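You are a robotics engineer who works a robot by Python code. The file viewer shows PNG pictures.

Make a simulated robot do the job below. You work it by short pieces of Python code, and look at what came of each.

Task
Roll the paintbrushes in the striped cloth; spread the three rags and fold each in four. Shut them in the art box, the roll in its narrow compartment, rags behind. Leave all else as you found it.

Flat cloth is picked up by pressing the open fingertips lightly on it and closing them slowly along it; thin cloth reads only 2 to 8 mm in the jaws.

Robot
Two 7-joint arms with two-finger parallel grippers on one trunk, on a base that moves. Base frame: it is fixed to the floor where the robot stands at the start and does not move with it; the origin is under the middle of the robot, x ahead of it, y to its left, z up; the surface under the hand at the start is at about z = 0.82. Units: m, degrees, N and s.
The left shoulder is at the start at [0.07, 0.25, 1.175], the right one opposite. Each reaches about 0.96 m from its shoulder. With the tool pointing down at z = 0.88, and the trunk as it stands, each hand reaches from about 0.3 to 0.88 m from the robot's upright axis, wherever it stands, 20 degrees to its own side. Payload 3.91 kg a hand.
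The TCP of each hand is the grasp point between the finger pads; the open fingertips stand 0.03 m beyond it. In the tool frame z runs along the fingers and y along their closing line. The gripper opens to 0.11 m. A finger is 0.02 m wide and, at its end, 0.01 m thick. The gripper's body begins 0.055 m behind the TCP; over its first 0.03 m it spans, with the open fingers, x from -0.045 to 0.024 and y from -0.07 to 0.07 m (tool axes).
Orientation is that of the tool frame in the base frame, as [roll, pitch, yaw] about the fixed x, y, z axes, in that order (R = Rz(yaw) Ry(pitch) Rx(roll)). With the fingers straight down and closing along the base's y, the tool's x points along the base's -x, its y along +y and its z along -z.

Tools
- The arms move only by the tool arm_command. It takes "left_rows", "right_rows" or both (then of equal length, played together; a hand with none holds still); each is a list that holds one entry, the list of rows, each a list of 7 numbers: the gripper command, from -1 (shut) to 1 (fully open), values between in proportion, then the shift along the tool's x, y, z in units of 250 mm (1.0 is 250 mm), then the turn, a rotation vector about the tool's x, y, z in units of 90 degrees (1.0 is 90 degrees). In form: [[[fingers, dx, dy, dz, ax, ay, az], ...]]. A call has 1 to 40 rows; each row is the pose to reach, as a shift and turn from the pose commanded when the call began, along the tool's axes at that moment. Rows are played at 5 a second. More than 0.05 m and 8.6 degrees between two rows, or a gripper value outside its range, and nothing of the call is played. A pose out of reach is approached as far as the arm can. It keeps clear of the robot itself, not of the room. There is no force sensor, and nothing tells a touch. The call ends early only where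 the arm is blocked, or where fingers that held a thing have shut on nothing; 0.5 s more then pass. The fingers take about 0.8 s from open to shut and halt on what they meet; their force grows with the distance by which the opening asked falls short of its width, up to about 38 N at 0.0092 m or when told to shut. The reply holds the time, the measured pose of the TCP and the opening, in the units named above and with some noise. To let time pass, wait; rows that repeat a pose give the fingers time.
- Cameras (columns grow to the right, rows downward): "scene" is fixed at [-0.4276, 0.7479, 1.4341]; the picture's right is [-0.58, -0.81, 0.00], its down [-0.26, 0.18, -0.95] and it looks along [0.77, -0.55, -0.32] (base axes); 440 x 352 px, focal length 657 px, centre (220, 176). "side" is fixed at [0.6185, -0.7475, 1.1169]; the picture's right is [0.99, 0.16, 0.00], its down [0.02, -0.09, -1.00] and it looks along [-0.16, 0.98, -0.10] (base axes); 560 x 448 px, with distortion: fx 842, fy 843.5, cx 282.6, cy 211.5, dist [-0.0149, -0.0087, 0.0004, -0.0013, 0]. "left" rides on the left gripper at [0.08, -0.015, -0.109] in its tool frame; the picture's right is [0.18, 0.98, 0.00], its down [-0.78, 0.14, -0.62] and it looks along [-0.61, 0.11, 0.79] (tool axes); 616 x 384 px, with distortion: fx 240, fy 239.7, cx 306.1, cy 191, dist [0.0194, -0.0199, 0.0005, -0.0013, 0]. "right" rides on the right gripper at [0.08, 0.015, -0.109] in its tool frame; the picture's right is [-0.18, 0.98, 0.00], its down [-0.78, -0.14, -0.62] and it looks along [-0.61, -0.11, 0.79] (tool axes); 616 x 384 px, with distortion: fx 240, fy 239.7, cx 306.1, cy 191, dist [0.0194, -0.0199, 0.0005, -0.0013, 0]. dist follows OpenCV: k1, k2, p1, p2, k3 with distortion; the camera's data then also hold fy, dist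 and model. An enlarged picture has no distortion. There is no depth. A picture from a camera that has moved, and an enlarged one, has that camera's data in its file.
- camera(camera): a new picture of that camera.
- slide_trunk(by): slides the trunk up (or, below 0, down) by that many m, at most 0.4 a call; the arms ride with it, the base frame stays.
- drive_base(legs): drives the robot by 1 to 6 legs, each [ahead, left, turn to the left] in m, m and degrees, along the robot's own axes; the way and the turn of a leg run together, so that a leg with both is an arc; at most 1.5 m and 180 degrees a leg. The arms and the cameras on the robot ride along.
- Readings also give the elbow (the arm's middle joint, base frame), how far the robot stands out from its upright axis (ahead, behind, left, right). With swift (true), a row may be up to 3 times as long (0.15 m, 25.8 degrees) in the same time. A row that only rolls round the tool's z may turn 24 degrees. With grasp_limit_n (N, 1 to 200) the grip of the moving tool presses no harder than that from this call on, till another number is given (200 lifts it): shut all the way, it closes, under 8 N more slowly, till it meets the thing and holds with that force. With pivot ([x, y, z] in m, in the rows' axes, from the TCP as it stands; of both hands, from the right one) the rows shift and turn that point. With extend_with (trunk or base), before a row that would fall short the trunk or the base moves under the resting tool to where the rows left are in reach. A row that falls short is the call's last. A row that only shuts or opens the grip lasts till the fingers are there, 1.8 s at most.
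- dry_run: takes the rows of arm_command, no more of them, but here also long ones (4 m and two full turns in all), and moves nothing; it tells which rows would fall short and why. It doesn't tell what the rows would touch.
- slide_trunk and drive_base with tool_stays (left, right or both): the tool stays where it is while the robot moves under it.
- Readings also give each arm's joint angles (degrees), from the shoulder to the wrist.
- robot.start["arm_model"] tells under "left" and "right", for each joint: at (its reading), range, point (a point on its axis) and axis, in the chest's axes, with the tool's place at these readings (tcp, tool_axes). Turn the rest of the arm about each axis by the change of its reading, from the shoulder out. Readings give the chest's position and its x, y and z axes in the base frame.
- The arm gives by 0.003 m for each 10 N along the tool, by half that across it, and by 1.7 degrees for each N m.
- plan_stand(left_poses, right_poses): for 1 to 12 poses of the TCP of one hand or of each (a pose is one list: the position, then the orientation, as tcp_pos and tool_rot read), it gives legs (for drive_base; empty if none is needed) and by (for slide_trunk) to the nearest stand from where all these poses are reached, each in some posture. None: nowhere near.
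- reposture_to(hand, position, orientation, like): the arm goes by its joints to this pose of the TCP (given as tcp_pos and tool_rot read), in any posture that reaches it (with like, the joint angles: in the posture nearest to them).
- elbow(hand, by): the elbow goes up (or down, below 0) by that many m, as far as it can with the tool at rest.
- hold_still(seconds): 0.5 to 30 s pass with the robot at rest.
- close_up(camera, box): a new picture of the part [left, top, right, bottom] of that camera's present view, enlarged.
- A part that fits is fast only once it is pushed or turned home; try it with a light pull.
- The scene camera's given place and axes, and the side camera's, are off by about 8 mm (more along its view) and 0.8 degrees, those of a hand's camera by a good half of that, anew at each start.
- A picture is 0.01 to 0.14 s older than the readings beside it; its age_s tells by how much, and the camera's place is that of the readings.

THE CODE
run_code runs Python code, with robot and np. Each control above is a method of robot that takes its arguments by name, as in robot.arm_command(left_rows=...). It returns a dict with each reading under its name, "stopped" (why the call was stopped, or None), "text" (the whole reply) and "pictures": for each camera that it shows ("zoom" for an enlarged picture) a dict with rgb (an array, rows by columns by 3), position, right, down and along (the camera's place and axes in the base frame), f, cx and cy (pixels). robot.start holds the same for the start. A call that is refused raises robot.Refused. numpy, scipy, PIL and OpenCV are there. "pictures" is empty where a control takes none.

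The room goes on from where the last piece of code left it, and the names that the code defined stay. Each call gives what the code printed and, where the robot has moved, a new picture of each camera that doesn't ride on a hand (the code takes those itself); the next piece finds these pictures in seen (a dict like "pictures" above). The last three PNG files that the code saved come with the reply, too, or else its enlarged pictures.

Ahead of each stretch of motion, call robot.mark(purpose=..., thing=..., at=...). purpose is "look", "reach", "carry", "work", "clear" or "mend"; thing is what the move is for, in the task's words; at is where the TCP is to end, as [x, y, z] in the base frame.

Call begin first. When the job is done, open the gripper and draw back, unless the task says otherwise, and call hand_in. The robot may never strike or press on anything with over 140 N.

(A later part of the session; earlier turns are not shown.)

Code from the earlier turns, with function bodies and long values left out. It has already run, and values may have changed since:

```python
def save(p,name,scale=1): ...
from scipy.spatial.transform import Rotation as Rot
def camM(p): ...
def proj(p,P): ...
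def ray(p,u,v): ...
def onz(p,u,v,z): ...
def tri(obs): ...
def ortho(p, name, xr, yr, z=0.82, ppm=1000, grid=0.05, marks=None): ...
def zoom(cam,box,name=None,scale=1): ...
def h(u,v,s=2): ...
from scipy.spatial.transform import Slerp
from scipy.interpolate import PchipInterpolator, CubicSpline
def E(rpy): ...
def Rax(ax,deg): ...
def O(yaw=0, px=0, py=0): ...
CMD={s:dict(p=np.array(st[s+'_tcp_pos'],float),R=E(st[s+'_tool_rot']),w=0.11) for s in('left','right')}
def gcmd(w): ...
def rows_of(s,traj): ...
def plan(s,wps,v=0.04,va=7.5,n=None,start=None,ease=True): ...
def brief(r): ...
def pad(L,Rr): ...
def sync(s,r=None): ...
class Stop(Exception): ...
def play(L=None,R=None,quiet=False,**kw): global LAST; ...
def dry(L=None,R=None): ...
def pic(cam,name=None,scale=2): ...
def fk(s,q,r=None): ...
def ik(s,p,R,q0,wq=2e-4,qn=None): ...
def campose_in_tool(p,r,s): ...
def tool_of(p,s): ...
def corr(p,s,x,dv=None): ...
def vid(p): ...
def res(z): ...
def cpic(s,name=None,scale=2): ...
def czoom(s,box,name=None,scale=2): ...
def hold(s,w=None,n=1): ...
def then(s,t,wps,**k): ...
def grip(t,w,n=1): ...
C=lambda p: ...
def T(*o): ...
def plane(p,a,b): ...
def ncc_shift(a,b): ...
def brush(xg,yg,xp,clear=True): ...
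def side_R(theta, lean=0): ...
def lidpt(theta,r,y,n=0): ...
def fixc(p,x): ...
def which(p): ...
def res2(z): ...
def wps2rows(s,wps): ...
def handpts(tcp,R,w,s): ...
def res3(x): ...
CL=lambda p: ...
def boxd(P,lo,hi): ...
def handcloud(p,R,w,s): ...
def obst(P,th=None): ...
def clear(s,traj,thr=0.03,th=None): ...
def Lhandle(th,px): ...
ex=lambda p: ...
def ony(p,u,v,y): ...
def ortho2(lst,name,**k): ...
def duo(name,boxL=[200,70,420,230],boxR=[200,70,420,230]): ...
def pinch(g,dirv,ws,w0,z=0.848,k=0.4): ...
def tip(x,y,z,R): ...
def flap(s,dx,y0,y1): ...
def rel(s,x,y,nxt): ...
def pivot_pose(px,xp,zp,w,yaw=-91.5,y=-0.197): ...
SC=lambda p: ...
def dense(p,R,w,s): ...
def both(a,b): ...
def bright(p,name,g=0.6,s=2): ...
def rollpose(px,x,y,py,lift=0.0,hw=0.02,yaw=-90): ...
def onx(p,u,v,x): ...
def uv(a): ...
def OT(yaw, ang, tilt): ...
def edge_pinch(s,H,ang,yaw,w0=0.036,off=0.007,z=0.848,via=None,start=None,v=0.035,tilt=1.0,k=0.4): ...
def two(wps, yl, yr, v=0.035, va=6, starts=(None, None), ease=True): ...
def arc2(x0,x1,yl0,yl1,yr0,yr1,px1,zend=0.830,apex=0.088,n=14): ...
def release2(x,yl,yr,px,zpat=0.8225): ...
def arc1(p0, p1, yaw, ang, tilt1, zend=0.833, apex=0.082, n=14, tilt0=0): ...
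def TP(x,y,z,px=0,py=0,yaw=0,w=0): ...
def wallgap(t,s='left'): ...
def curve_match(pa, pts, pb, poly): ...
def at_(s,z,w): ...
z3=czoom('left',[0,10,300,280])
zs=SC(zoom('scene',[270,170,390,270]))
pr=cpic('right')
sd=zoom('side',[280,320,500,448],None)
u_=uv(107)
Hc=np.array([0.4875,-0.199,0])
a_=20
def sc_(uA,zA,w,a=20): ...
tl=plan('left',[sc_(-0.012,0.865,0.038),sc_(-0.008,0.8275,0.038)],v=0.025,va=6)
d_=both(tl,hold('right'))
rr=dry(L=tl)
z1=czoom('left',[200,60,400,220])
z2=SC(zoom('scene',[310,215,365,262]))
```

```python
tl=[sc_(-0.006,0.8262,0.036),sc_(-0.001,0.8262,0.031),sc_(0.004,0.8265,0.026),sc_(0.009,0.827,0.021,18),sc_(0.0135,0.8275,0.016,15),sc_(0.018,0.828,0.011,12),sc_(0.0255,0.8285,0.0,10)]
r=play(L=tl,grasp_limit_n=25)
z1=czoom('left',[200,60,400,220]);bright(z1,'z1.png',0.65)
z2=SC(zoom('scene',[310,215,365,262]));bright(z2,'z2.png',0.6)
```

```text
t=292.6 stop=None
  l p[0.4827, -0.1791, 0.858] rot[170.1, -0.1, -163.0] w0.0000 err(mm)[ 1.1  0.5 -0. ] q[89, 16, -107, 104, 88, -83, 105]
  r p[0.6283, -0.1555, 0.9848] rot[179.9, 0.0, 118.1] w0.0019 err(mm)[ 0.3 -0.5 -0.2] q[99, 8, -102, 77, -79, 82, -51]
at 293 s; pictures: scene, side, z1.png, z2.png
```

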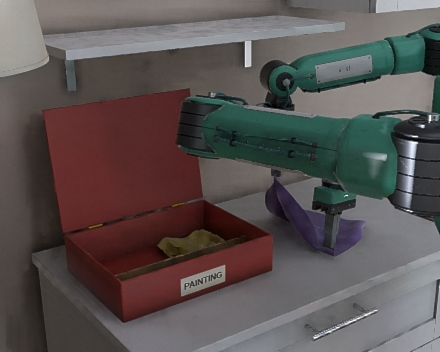

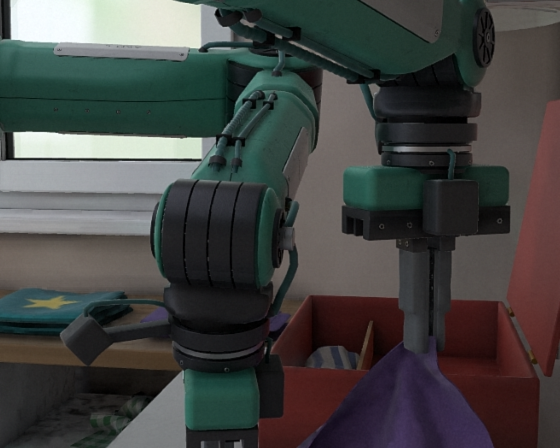

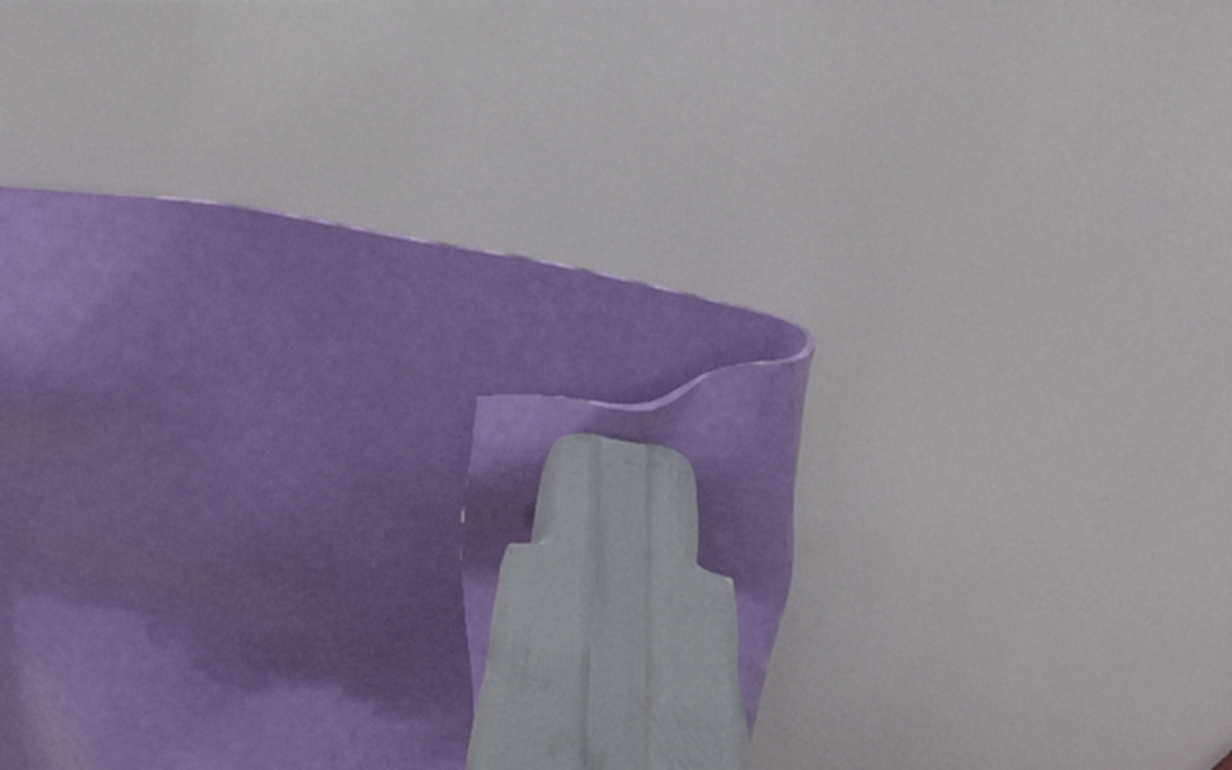

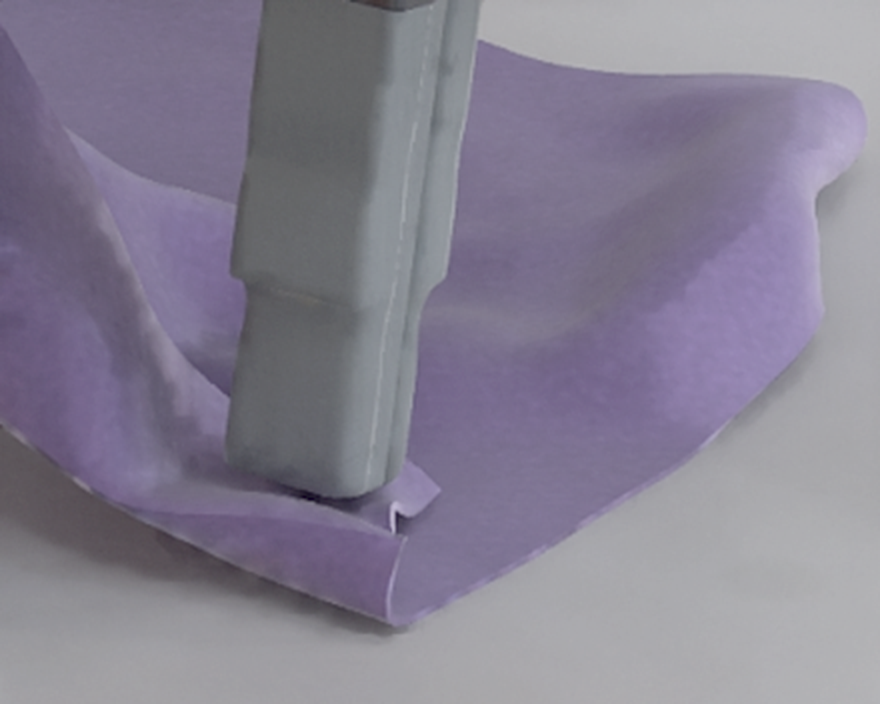

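```python
Pc=onz(z1,*h(477,396),0.827);Ph=onz(z1,*h(463,560),0.827);print(Pc.round(4),Ph.round(4),onz(z1,*h(795,500),0.826).round(4))
robot.mark(purpose='mend',thing='purple rag',at=[0.48,-0.175,0.85])
Hc=Pc+uv(17)*0.014;Hc[2]=0
Rv=OT(17,107,0.3)
g=Hc+u_*(0.017-0.0075)
p0=CMD['left']['p']
tl=[(p0+np.array([0,0,0.005]),OT(17,107,6),0.0),(np.array([g[0],g[1],0.864]),OT(17,107,2),0.03),(np.array([g[0],g[1],0.858]),Rv,0.034),(np.array([g[0],g[1],0.8525]),Rv,0.034),(np.array([g[0],g[1],0.8497]),Rv,0.034)]
r=play(L=tl,grasp_limit_n=25)
z1=czoom('left',[200,60,400,220]);bright(z1,'z1.png',0.65)
z2=SC(zoom('scene',[310,215,365,262]));bright(z2,'z2.png',0.6)
```

```text
[ 0.4729 -0.199   0.827 ] [ 0.4983 -0.1908  0.827 ] [ 0.4714 -0.1488  0.826 ]
t=293.9 stop=None
  l p[0.4844, -0.1857, 0.8507] rot[179.4, -0.1, -163.1] w0.0344 err(mm)[0.8 0.2 1. ] q[87, 20, -105, 107, 82, -76, 106]
  r p[0.628, -0.1553, 0.9846] rot[179.9, 0.0, 118.1] w0.0019 err(mm)[ 0.  -0.3 -0.4] q[99, 8, -102, 77, -79, 82, -51]
at 294 s; pictures: scene, side, z1.png, z2.png
```

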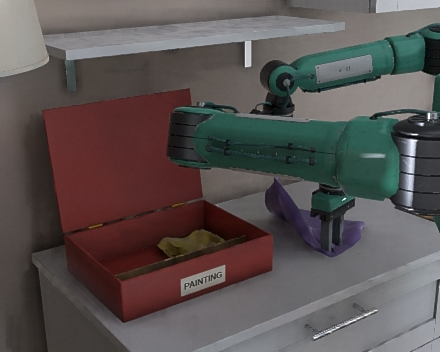

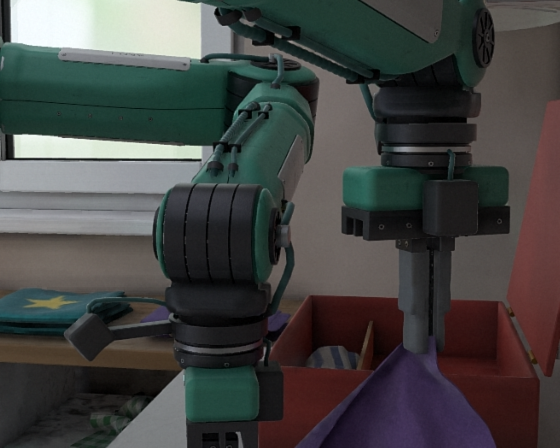

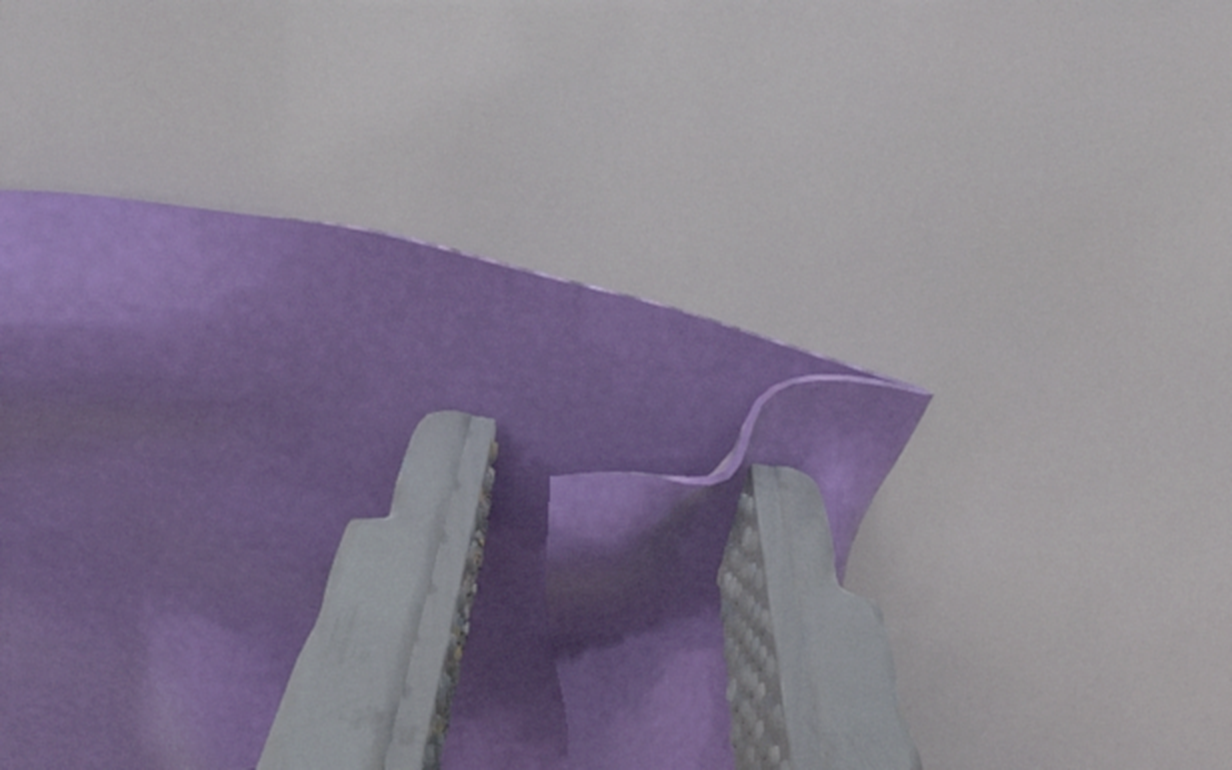

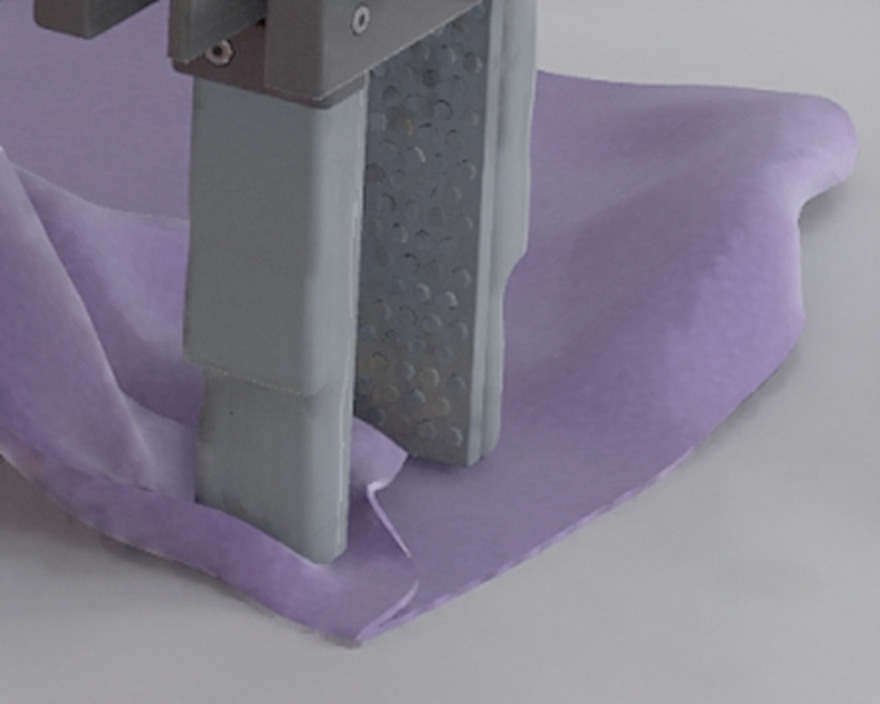

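```python
Rv2=OT(17,107,-0.3)
tl=[(p,Rv2,w) for p,_,w in pinch(g,u_,[0.029,0.024,0.019,0.015,0.011,0],0.034,0.8503,0.47)]
r=play(L=tl,grasp_limit_n=25)
z1=czoom('left',[200,60,400,220]);bright(z1,'z1.png',0.65)
z2=SC(zoom('scene',[310,215,365,262]));bright(z2,'z2.png',0.6)
```

```text
t=296.0 stop=None
  l p[0.4805, -0.1721, 0.8512] rot[-179.6, 0.1, -163.1] w0.0080 err(mm)[1.1 0.3 0.9] q[87, 23, -105, 110, 81, -75, 106]
  r p[0.6281, -0.1551, 0.9849] rot[179.9, 0.0, 118.1] w0.0019 err(mm)[ 0.1 -0.1 -0.1] q[99, 8, -102, 77, -79, 82, -51]
at 296 s; pictures: scene, side, z1.png, z2.png
```

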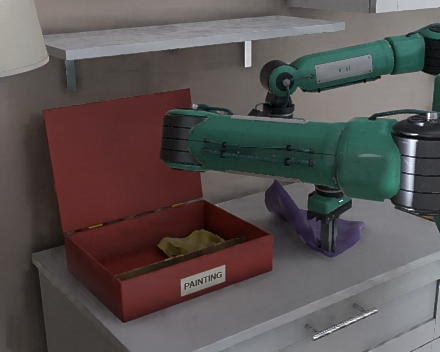

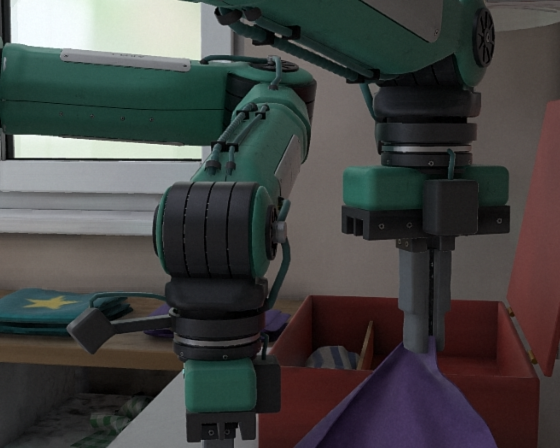

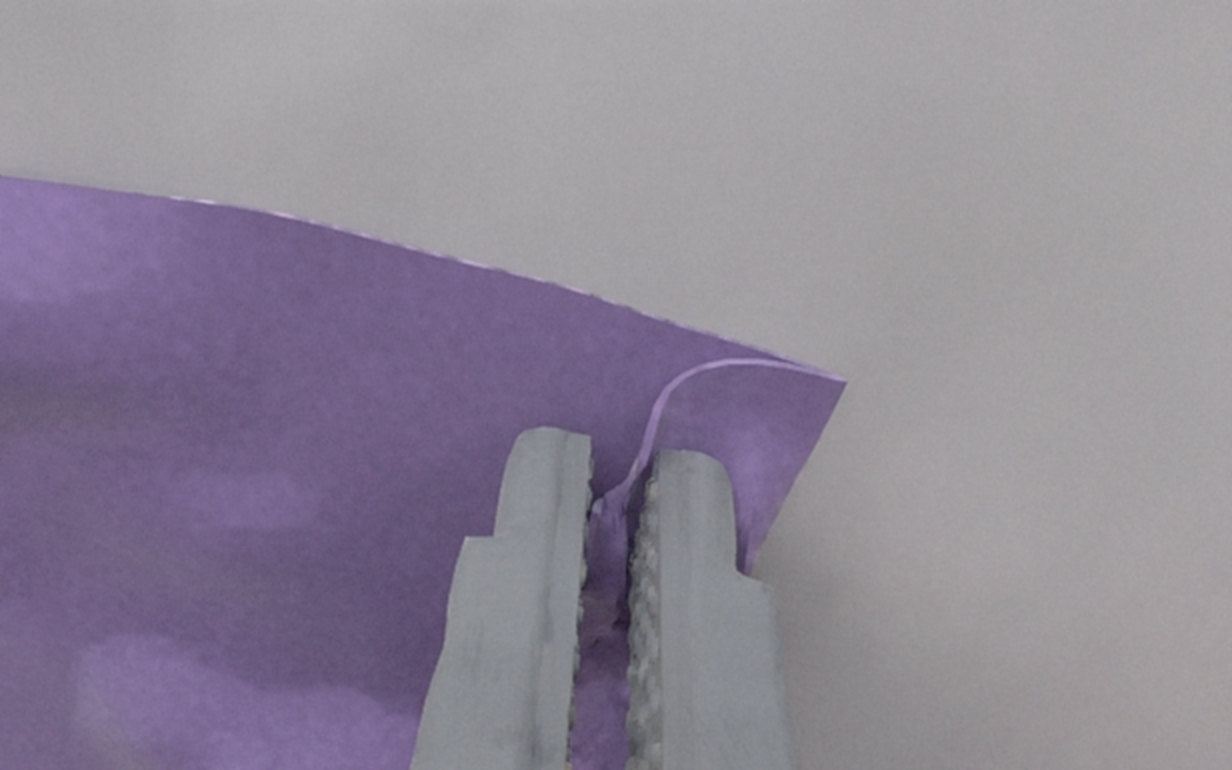

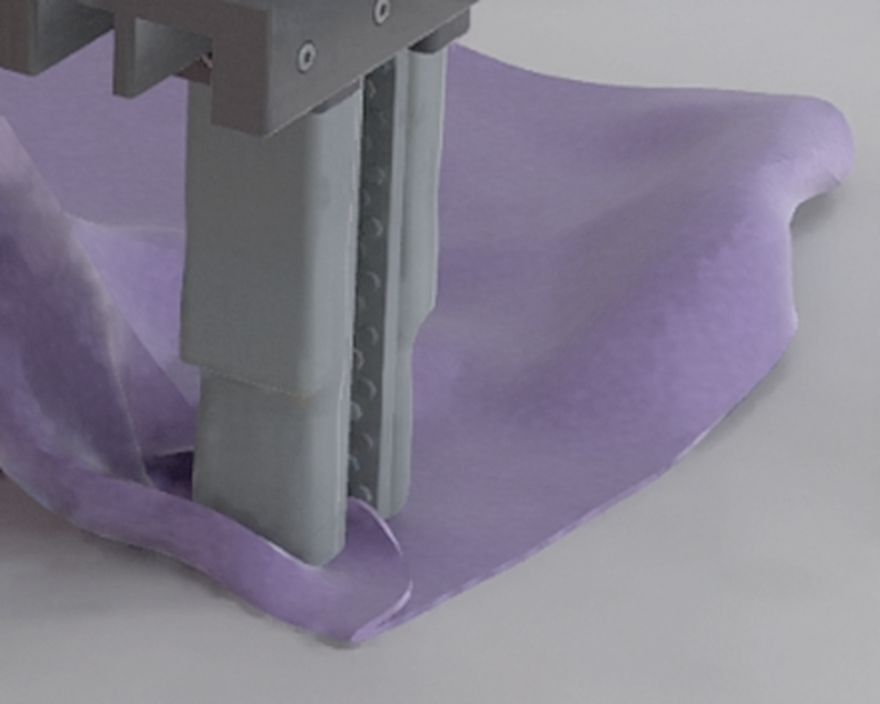

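```python
robot.mark(purpose='work',thing='purple rag',at=[0.385,-0.165,1.10])
WL=[TP(0.468,-0.165,0.86,0,0,10),TP(0.44,-0.155,0.925,0,0,-20),TP(0.41,-0.158,0.995,0,0,-55),TP(0.39,-0.163,1.045,0,0,-80),TP(0.385,-0.165,1.075,0,0,-90)]
WR=[TP(0.634,-0.19,0.945,4,0,-64),TP(0.612,-0.255,0.955,12,0,-72),TP(0.545,-0.315,1.0,10,0,-80),TP(0.445,-0.362,1.045,3,0,-87),TP(0.385,-0.378,1.075,0,0,-90)]
def sync_plan(WL,WR,ns):
    # both hands pass their waypoints at the same rows
    out=[]
    for s,W in (('left',WL),('right',WR)):
        c=CMD[s];P_=np.array([c['p']]+[w[0] for w in W]);Rs=Rot.concatenate([c['R']]+[w[1] for w in W]);Ws=[c['w']]+[w[2] for w in W]
        T=np.r_[0,np.cumsum(ns)];fp=PchipInterpolator(T,P_);fr=Slerp(T,Rs)
        out.append([(fp(t),fr(t),float(np.interp(t,T,Ws))) for t in np.arange(1,T[-1]+1)])
    return out
tl,tr=sync_plan(WL,WR,[3,4,5,4,3])
tp=lambda q:q[0]+q[1].apply([0,0,0.03])
print([round(float(np.linalg.norm(tp(a)-tp(b))),3) for a,b in zip(tl,tr)])
clear('left',tl);clear('right',tr,0.04);both(tl,tr);dry(L=tl,R=tr);
```

```text
[0.194, 0.19, 0.188, 0.189, 0.192, 0.196, 0.201, 0.204, 0.206, 0.207, 0.207, 0.207, 0.206, 0.206, 0.206, 0.206, 0.208, 0.211, 0.213]
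left n=19 {'fing-table': (0.015, 0)}
right n=19 {'wrist-shelf': (0.026, 0)}
hands (0.03, 'wrist', 'body', 0)
every row is in reach
at 296 s; pictures: scene, side
```

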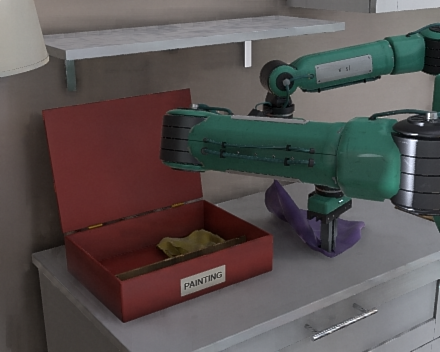

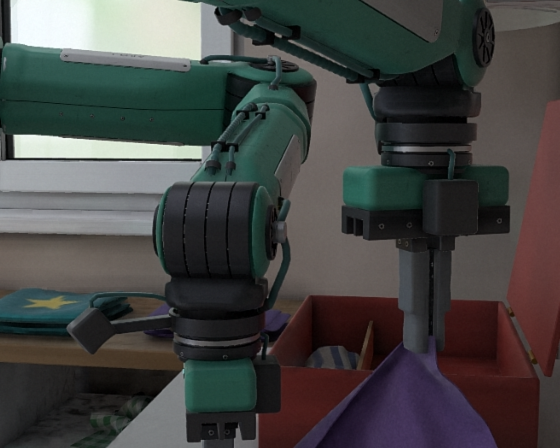

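```python
r=play(L=tl,R=tr,grasp_limit_n=25)
pl=cpic('left');bright(pl,'pl.png',0.7)
pr=cpic('right');bright(pr,'pr.png',0.7)
pc=SC(zoom('scene',[330,160,440,280],'pc.png',2))
```

```text
t=301.0 stop=None
  l p[0.3849, -0.1652, 1.1042] rot[-179.8, -0.1, 89.9] w0.0082 err(mm)[-0.1 -0.2 -0.8] q[106, 25, -83, 124, 110, -93, 10]
  r p[0.3855, -0.3776, 1.1045] rot[-179.9, 0.1, 90.0] w0.0019 err(mm)[ 0.5  0.4 -0.5] q[120, 49, -98, 133, -66, 88, -8]
at 303 s; pictures: scene, side, pl.png, pr.png, pc.png
```

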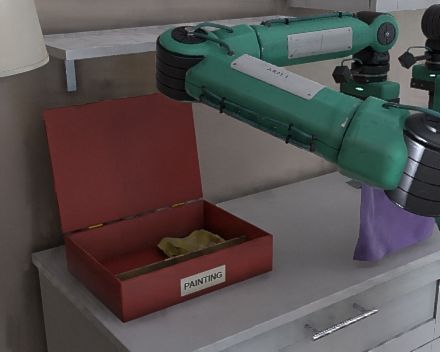

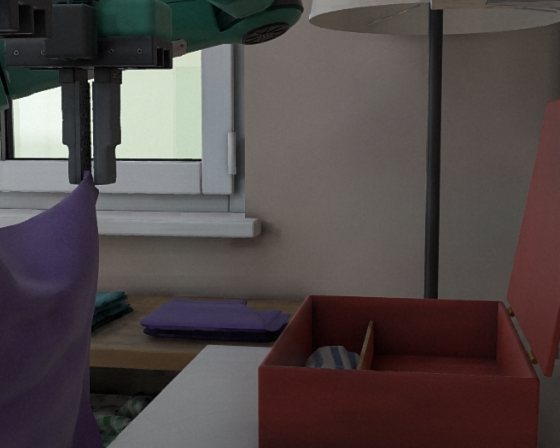

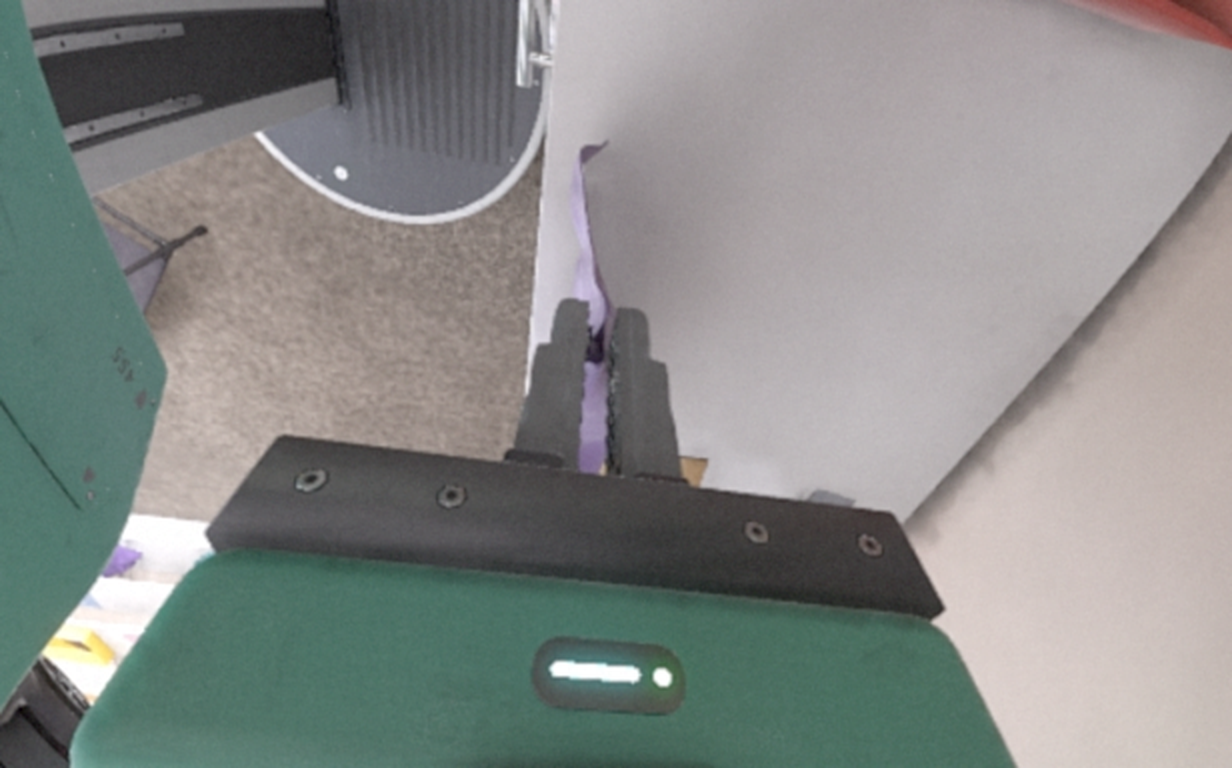

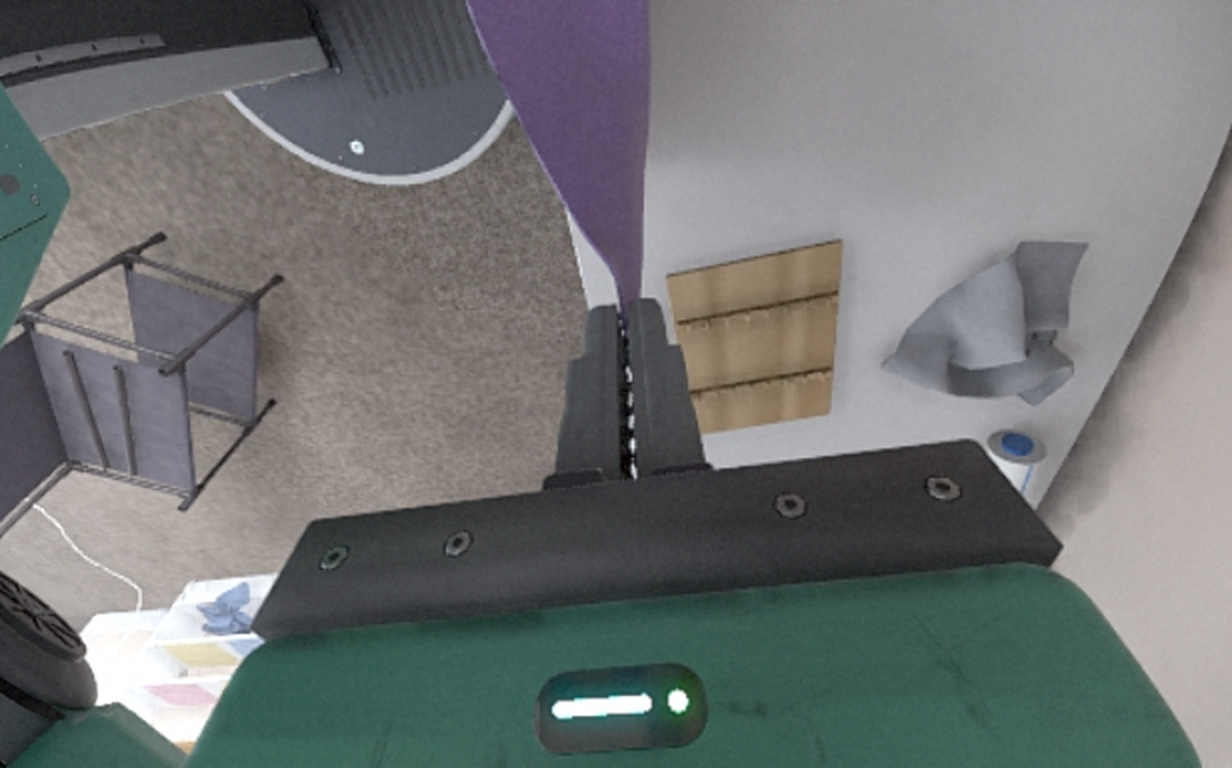

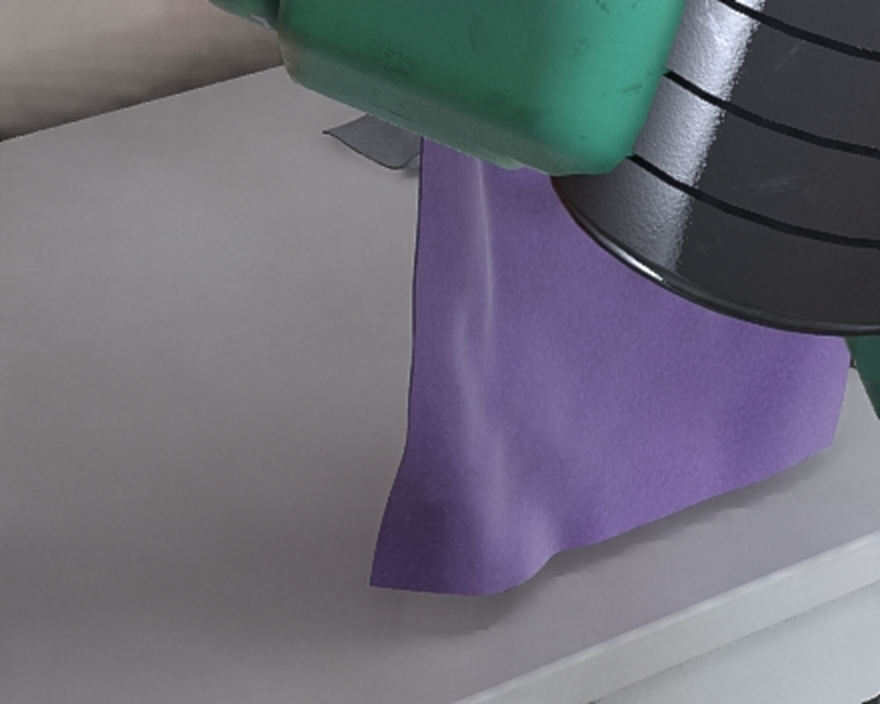

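```python
print(tri([(pl,*h(609,142)),(pc,*h(370,585))]))
for u,v in [(485,596),(560,552),(700,500),(833,443),(410,400)]: print(onx(pc,*h(u,v),0.378).round(3))
sd=zoom('side',[0,120,200,280],None);bright(sd,'sd.png',0.6)
z1=czoom('left',[260,50,340,200]);bright(z1,'z1.png',0.65)
gr_hi=czoom('right',[420,100,570,220]);bright(gr_hi,'z2.png',0.7)
gr_s=SC(zoom('scene',[335,165,385,205]))
```

```text
(array([ 0.38495781, -0.15607554,  0.84165051]), [0.0027787750945316683, 0.0027787750945317655])
[ 0.378 -0.203  0.826]
[ 0.378 -0.241  0.832]
[ 0.378 -0.317  0.831]
[ 0.378 -0.392  0.833]
[ 0.378 -0.158  0.912]
at 303 s; pictures: sd.png, z1.png, z2.png
```

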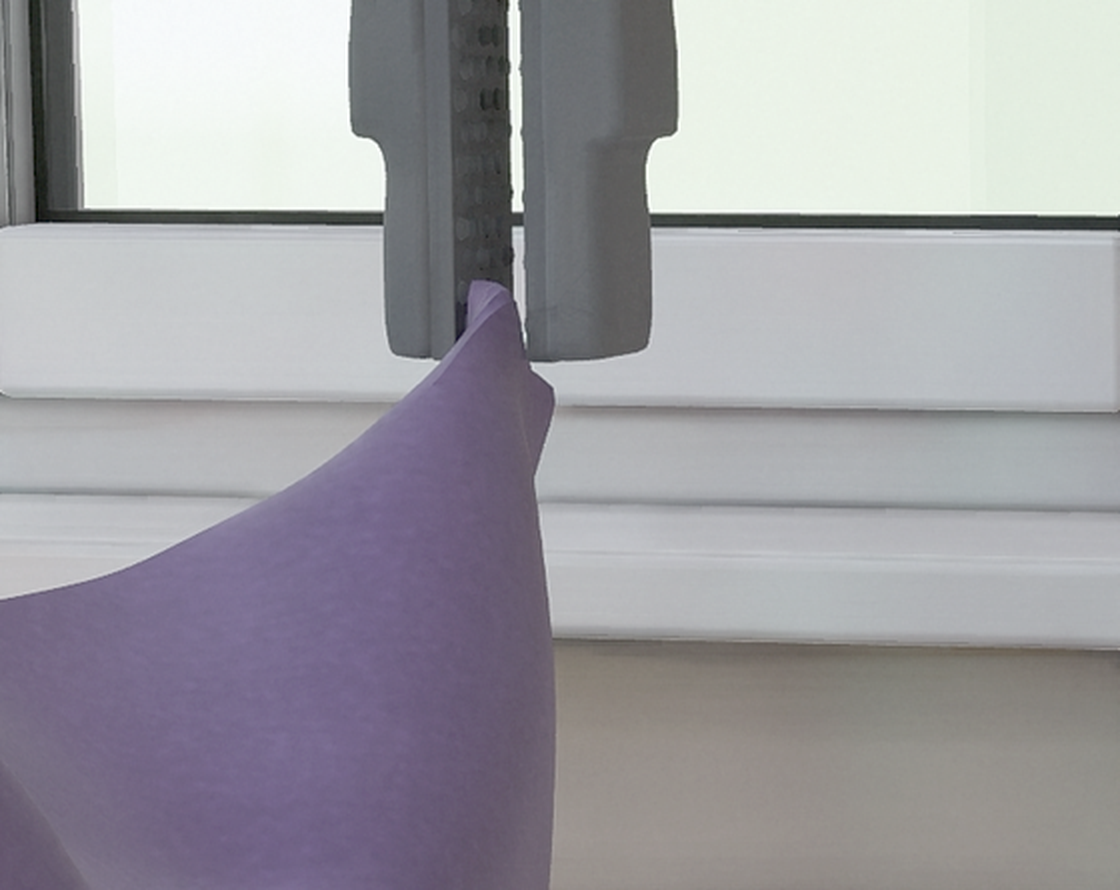

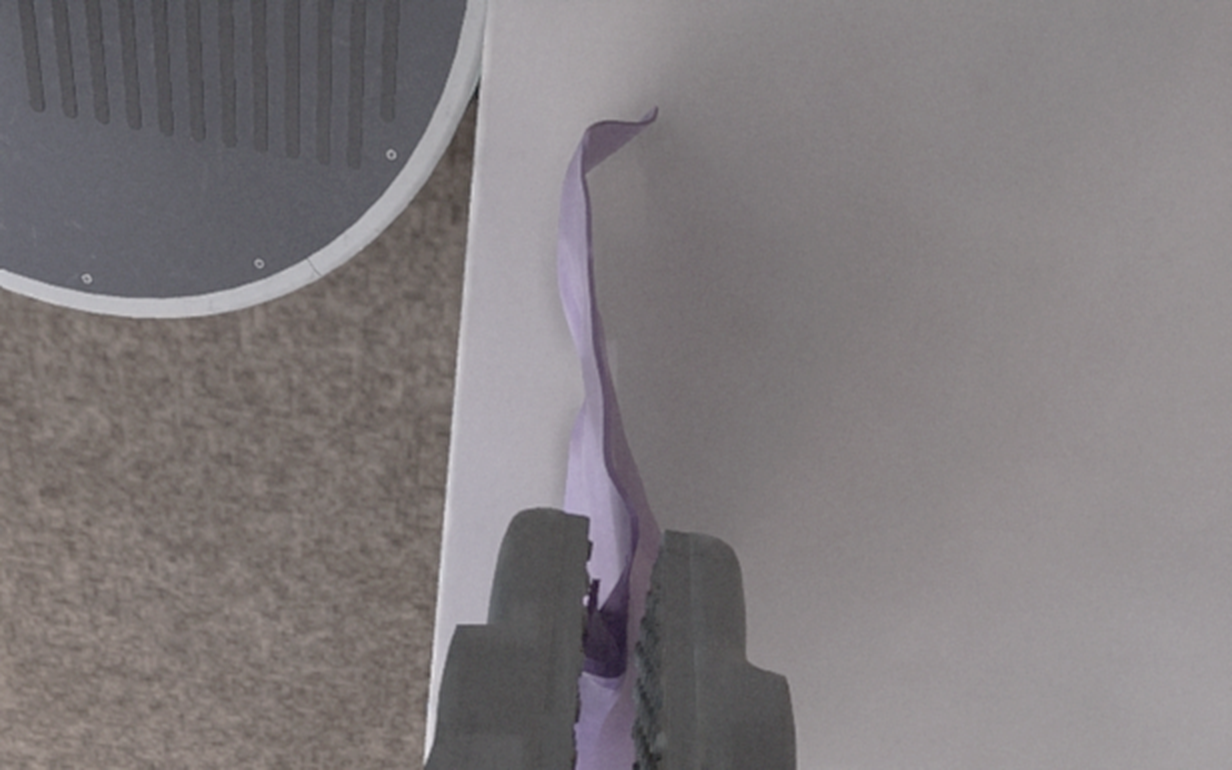

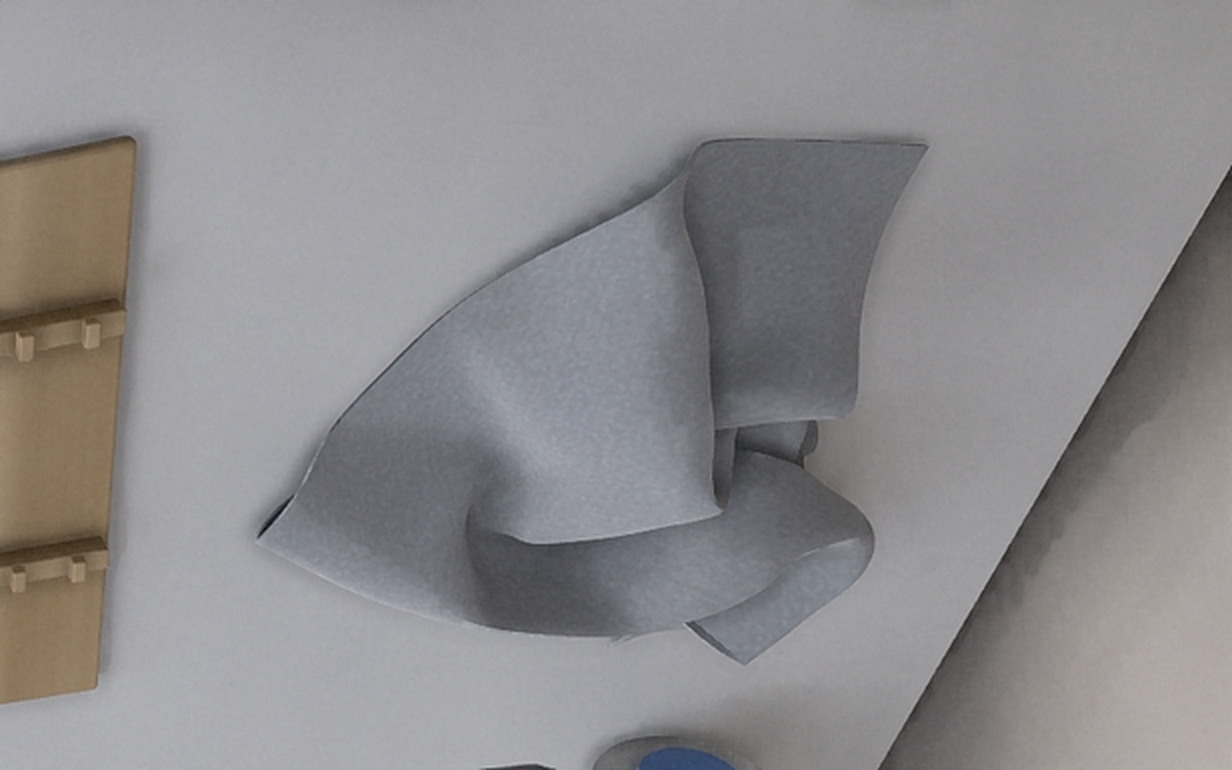

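```python
robot.mark(purpose='work',thing='purple rag',at=[0.665,-0.16,0.857])
YL,YR=-0.162,-0.386
tl,tr=two([(0.392,1.059,0,0),(0.44,1.04,-3,0),(0.493,0.998,-8,0),(0.563,0.923,-16,0),(0.623,0.860,-24,0),(0.655,0.830,-28,0)],YL,YR,v=0.026)
clear('left',tl);clear('right',tr);both(tl,tr);rr=dry(L=tl,R=tr);assert 'every row' in rr['text']
r=play(L=tl,R=tr,grasp_limit_n=25)
a,b=duo('d.png',[100,0,470,260],[100,0,470,260])
pc=SC(zoom('scene',[255,180,435,300],'pc.png',2))
```

```text
left n=16 {'fing-table': (0.009, 15), 'cam-lid': (0.023, 15)}
right n=16 {'fing-table': (0.009, 15)}
hands (0.057, 'wrist', 'cam', 0)
every row is in reach
t=307.0 stop=None
  l p[0.6685, -0.1619, 0.8559] rot[-152.1, -0.2, 89.9] w0.0078 err(mm)[-0.6  0.1 -0.6] q[81, 5, -96, 45, 106, -100, -49]
  r p[0.6681, -0.3854, 0.856] rot[-152.3, -0.2, 90.1] w0.0019 err(mm)[-1.   0.6 -0.5] q[87, 20, -109, 56, -66, 95, -57]
at 307 s; pictures: scene, side, d.png, pc.png
```

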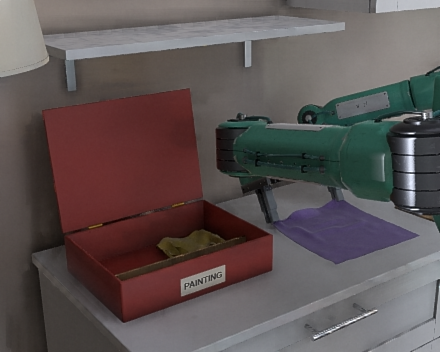

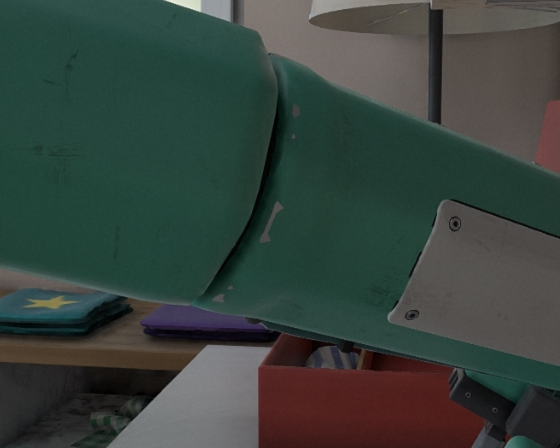

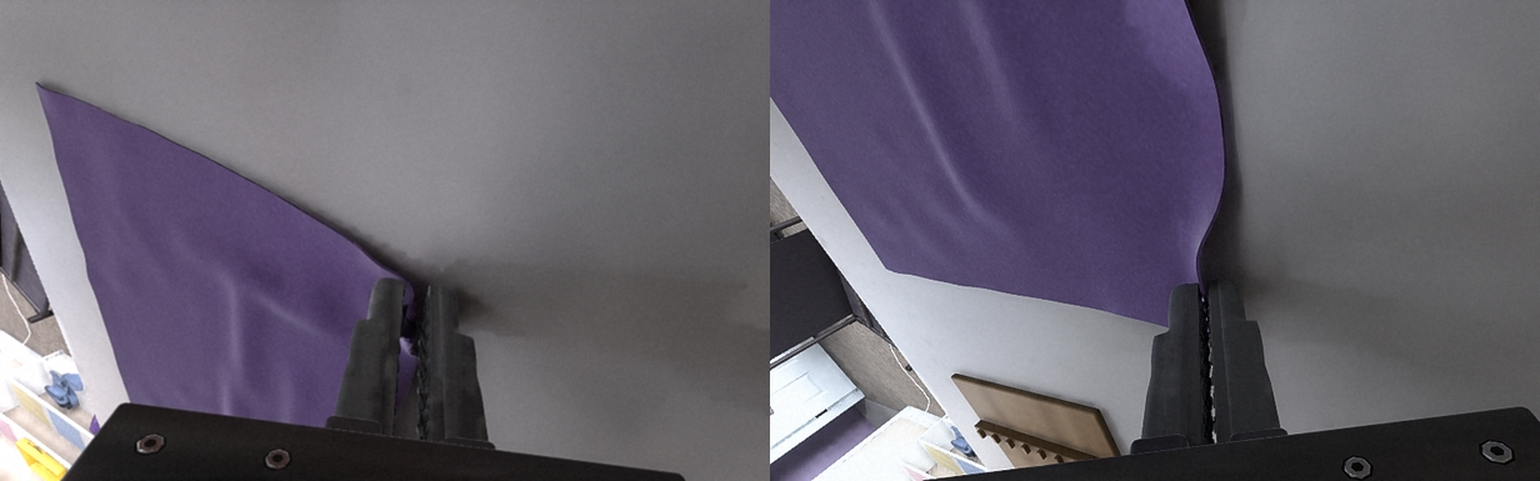

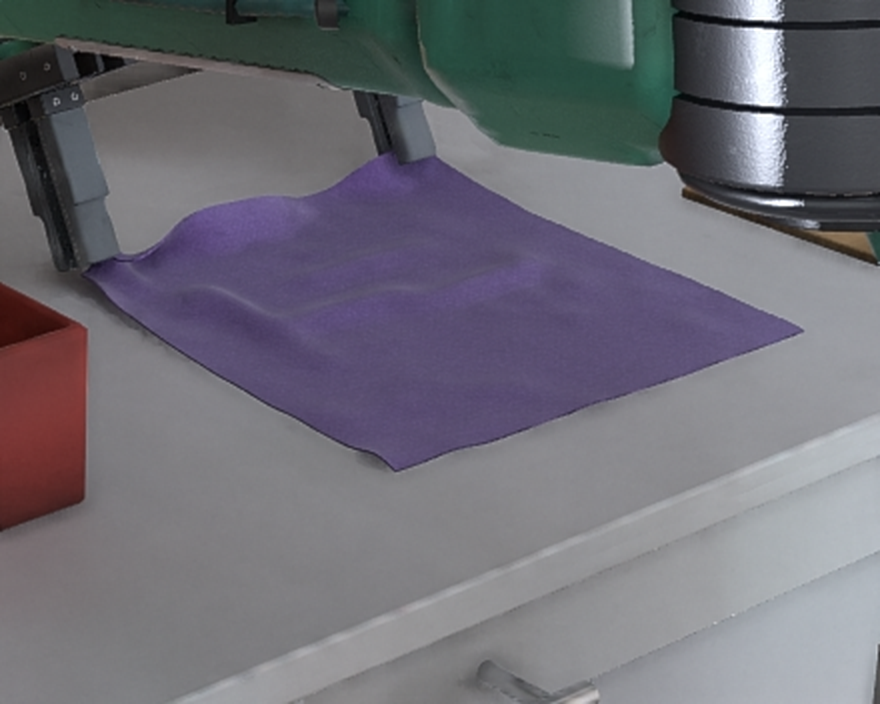

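```python
print('near left',onz(pc,*h(396,470),0.8205).round(4),'near right',onz(pc,*h(804,331),0.8205).round(4))
robot.mark(purpose='clear',thing='purple rag',at=[0.43,-0.165,0.91])
rows=[(0.657,0.8285,-26,0.0,0.002),(0.663,0.8295,-21,0.018,0.003),(0.672,0.827,-14,0.018,0.004),(0.682,0.8255,-7,0.018,0.005),(0.688,0.835,-3,0.02,0.005)]
tl=[TP(x,YL+dy,z,px,0,-90,w) for x,z,px,w,dy in rows];tr=[TP(x,YR-dy*0.5,z,px,0,-90,w) for x,z,px,w,dy in rows]
l2,r2=two([(0.675,0.868,0,0.028),(0.62,0.895,0,0.036),(0.50,0.905,0,0.036),(0.435,0.885,0,0.036)],-0.165,-0.382,v=0.04,starts=(tl[-1],tr[-1]));tl+=l2;tr+=r2
clear('left',tl);clear('right',tr);both(tl,tr)
r=play(L=tl,R=tr,grasp_limit_n=25)
pl=cpic('left');bright(pl,'pl.png',0.7)
pr=cpic('right');bright(pr,'pr.png',0.7)
pc=SC(zoom('scene',[255,180,435,300],'pc.png',2))
```

```text
near left [ 0.4224 -0.1431  0.8205] near right [ 0.4118 -0.394   0.8205]
left n=14 {'fing-table': (0.006, 2), 'cam-lid': (0.021, 0)}
right n=14 {'fing-table': (0.006, 2)}
hands (0.052, 'wrist', 'cam', 6)
t=311.2 stop=None
  l p[0.4358, -0.1654, 0.9143] rot[-179.9, 0.0, 89.8] w0.0348 err(mm)[ 0.8 -0.4 -0.7] q[91, 25, -100, 119, 86, -81, 4]
  r p[0.4358, -0.3817, 0.9142] rot[179.9, 0.0, 90.1] w0.0350 err(mm)[ 0.8  0.3 -0.8] q[103, 46, -116, 128, -93, 72, -9]
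at 311 s; pictures: scene, side, pl.png, pr.png, pc.png
```

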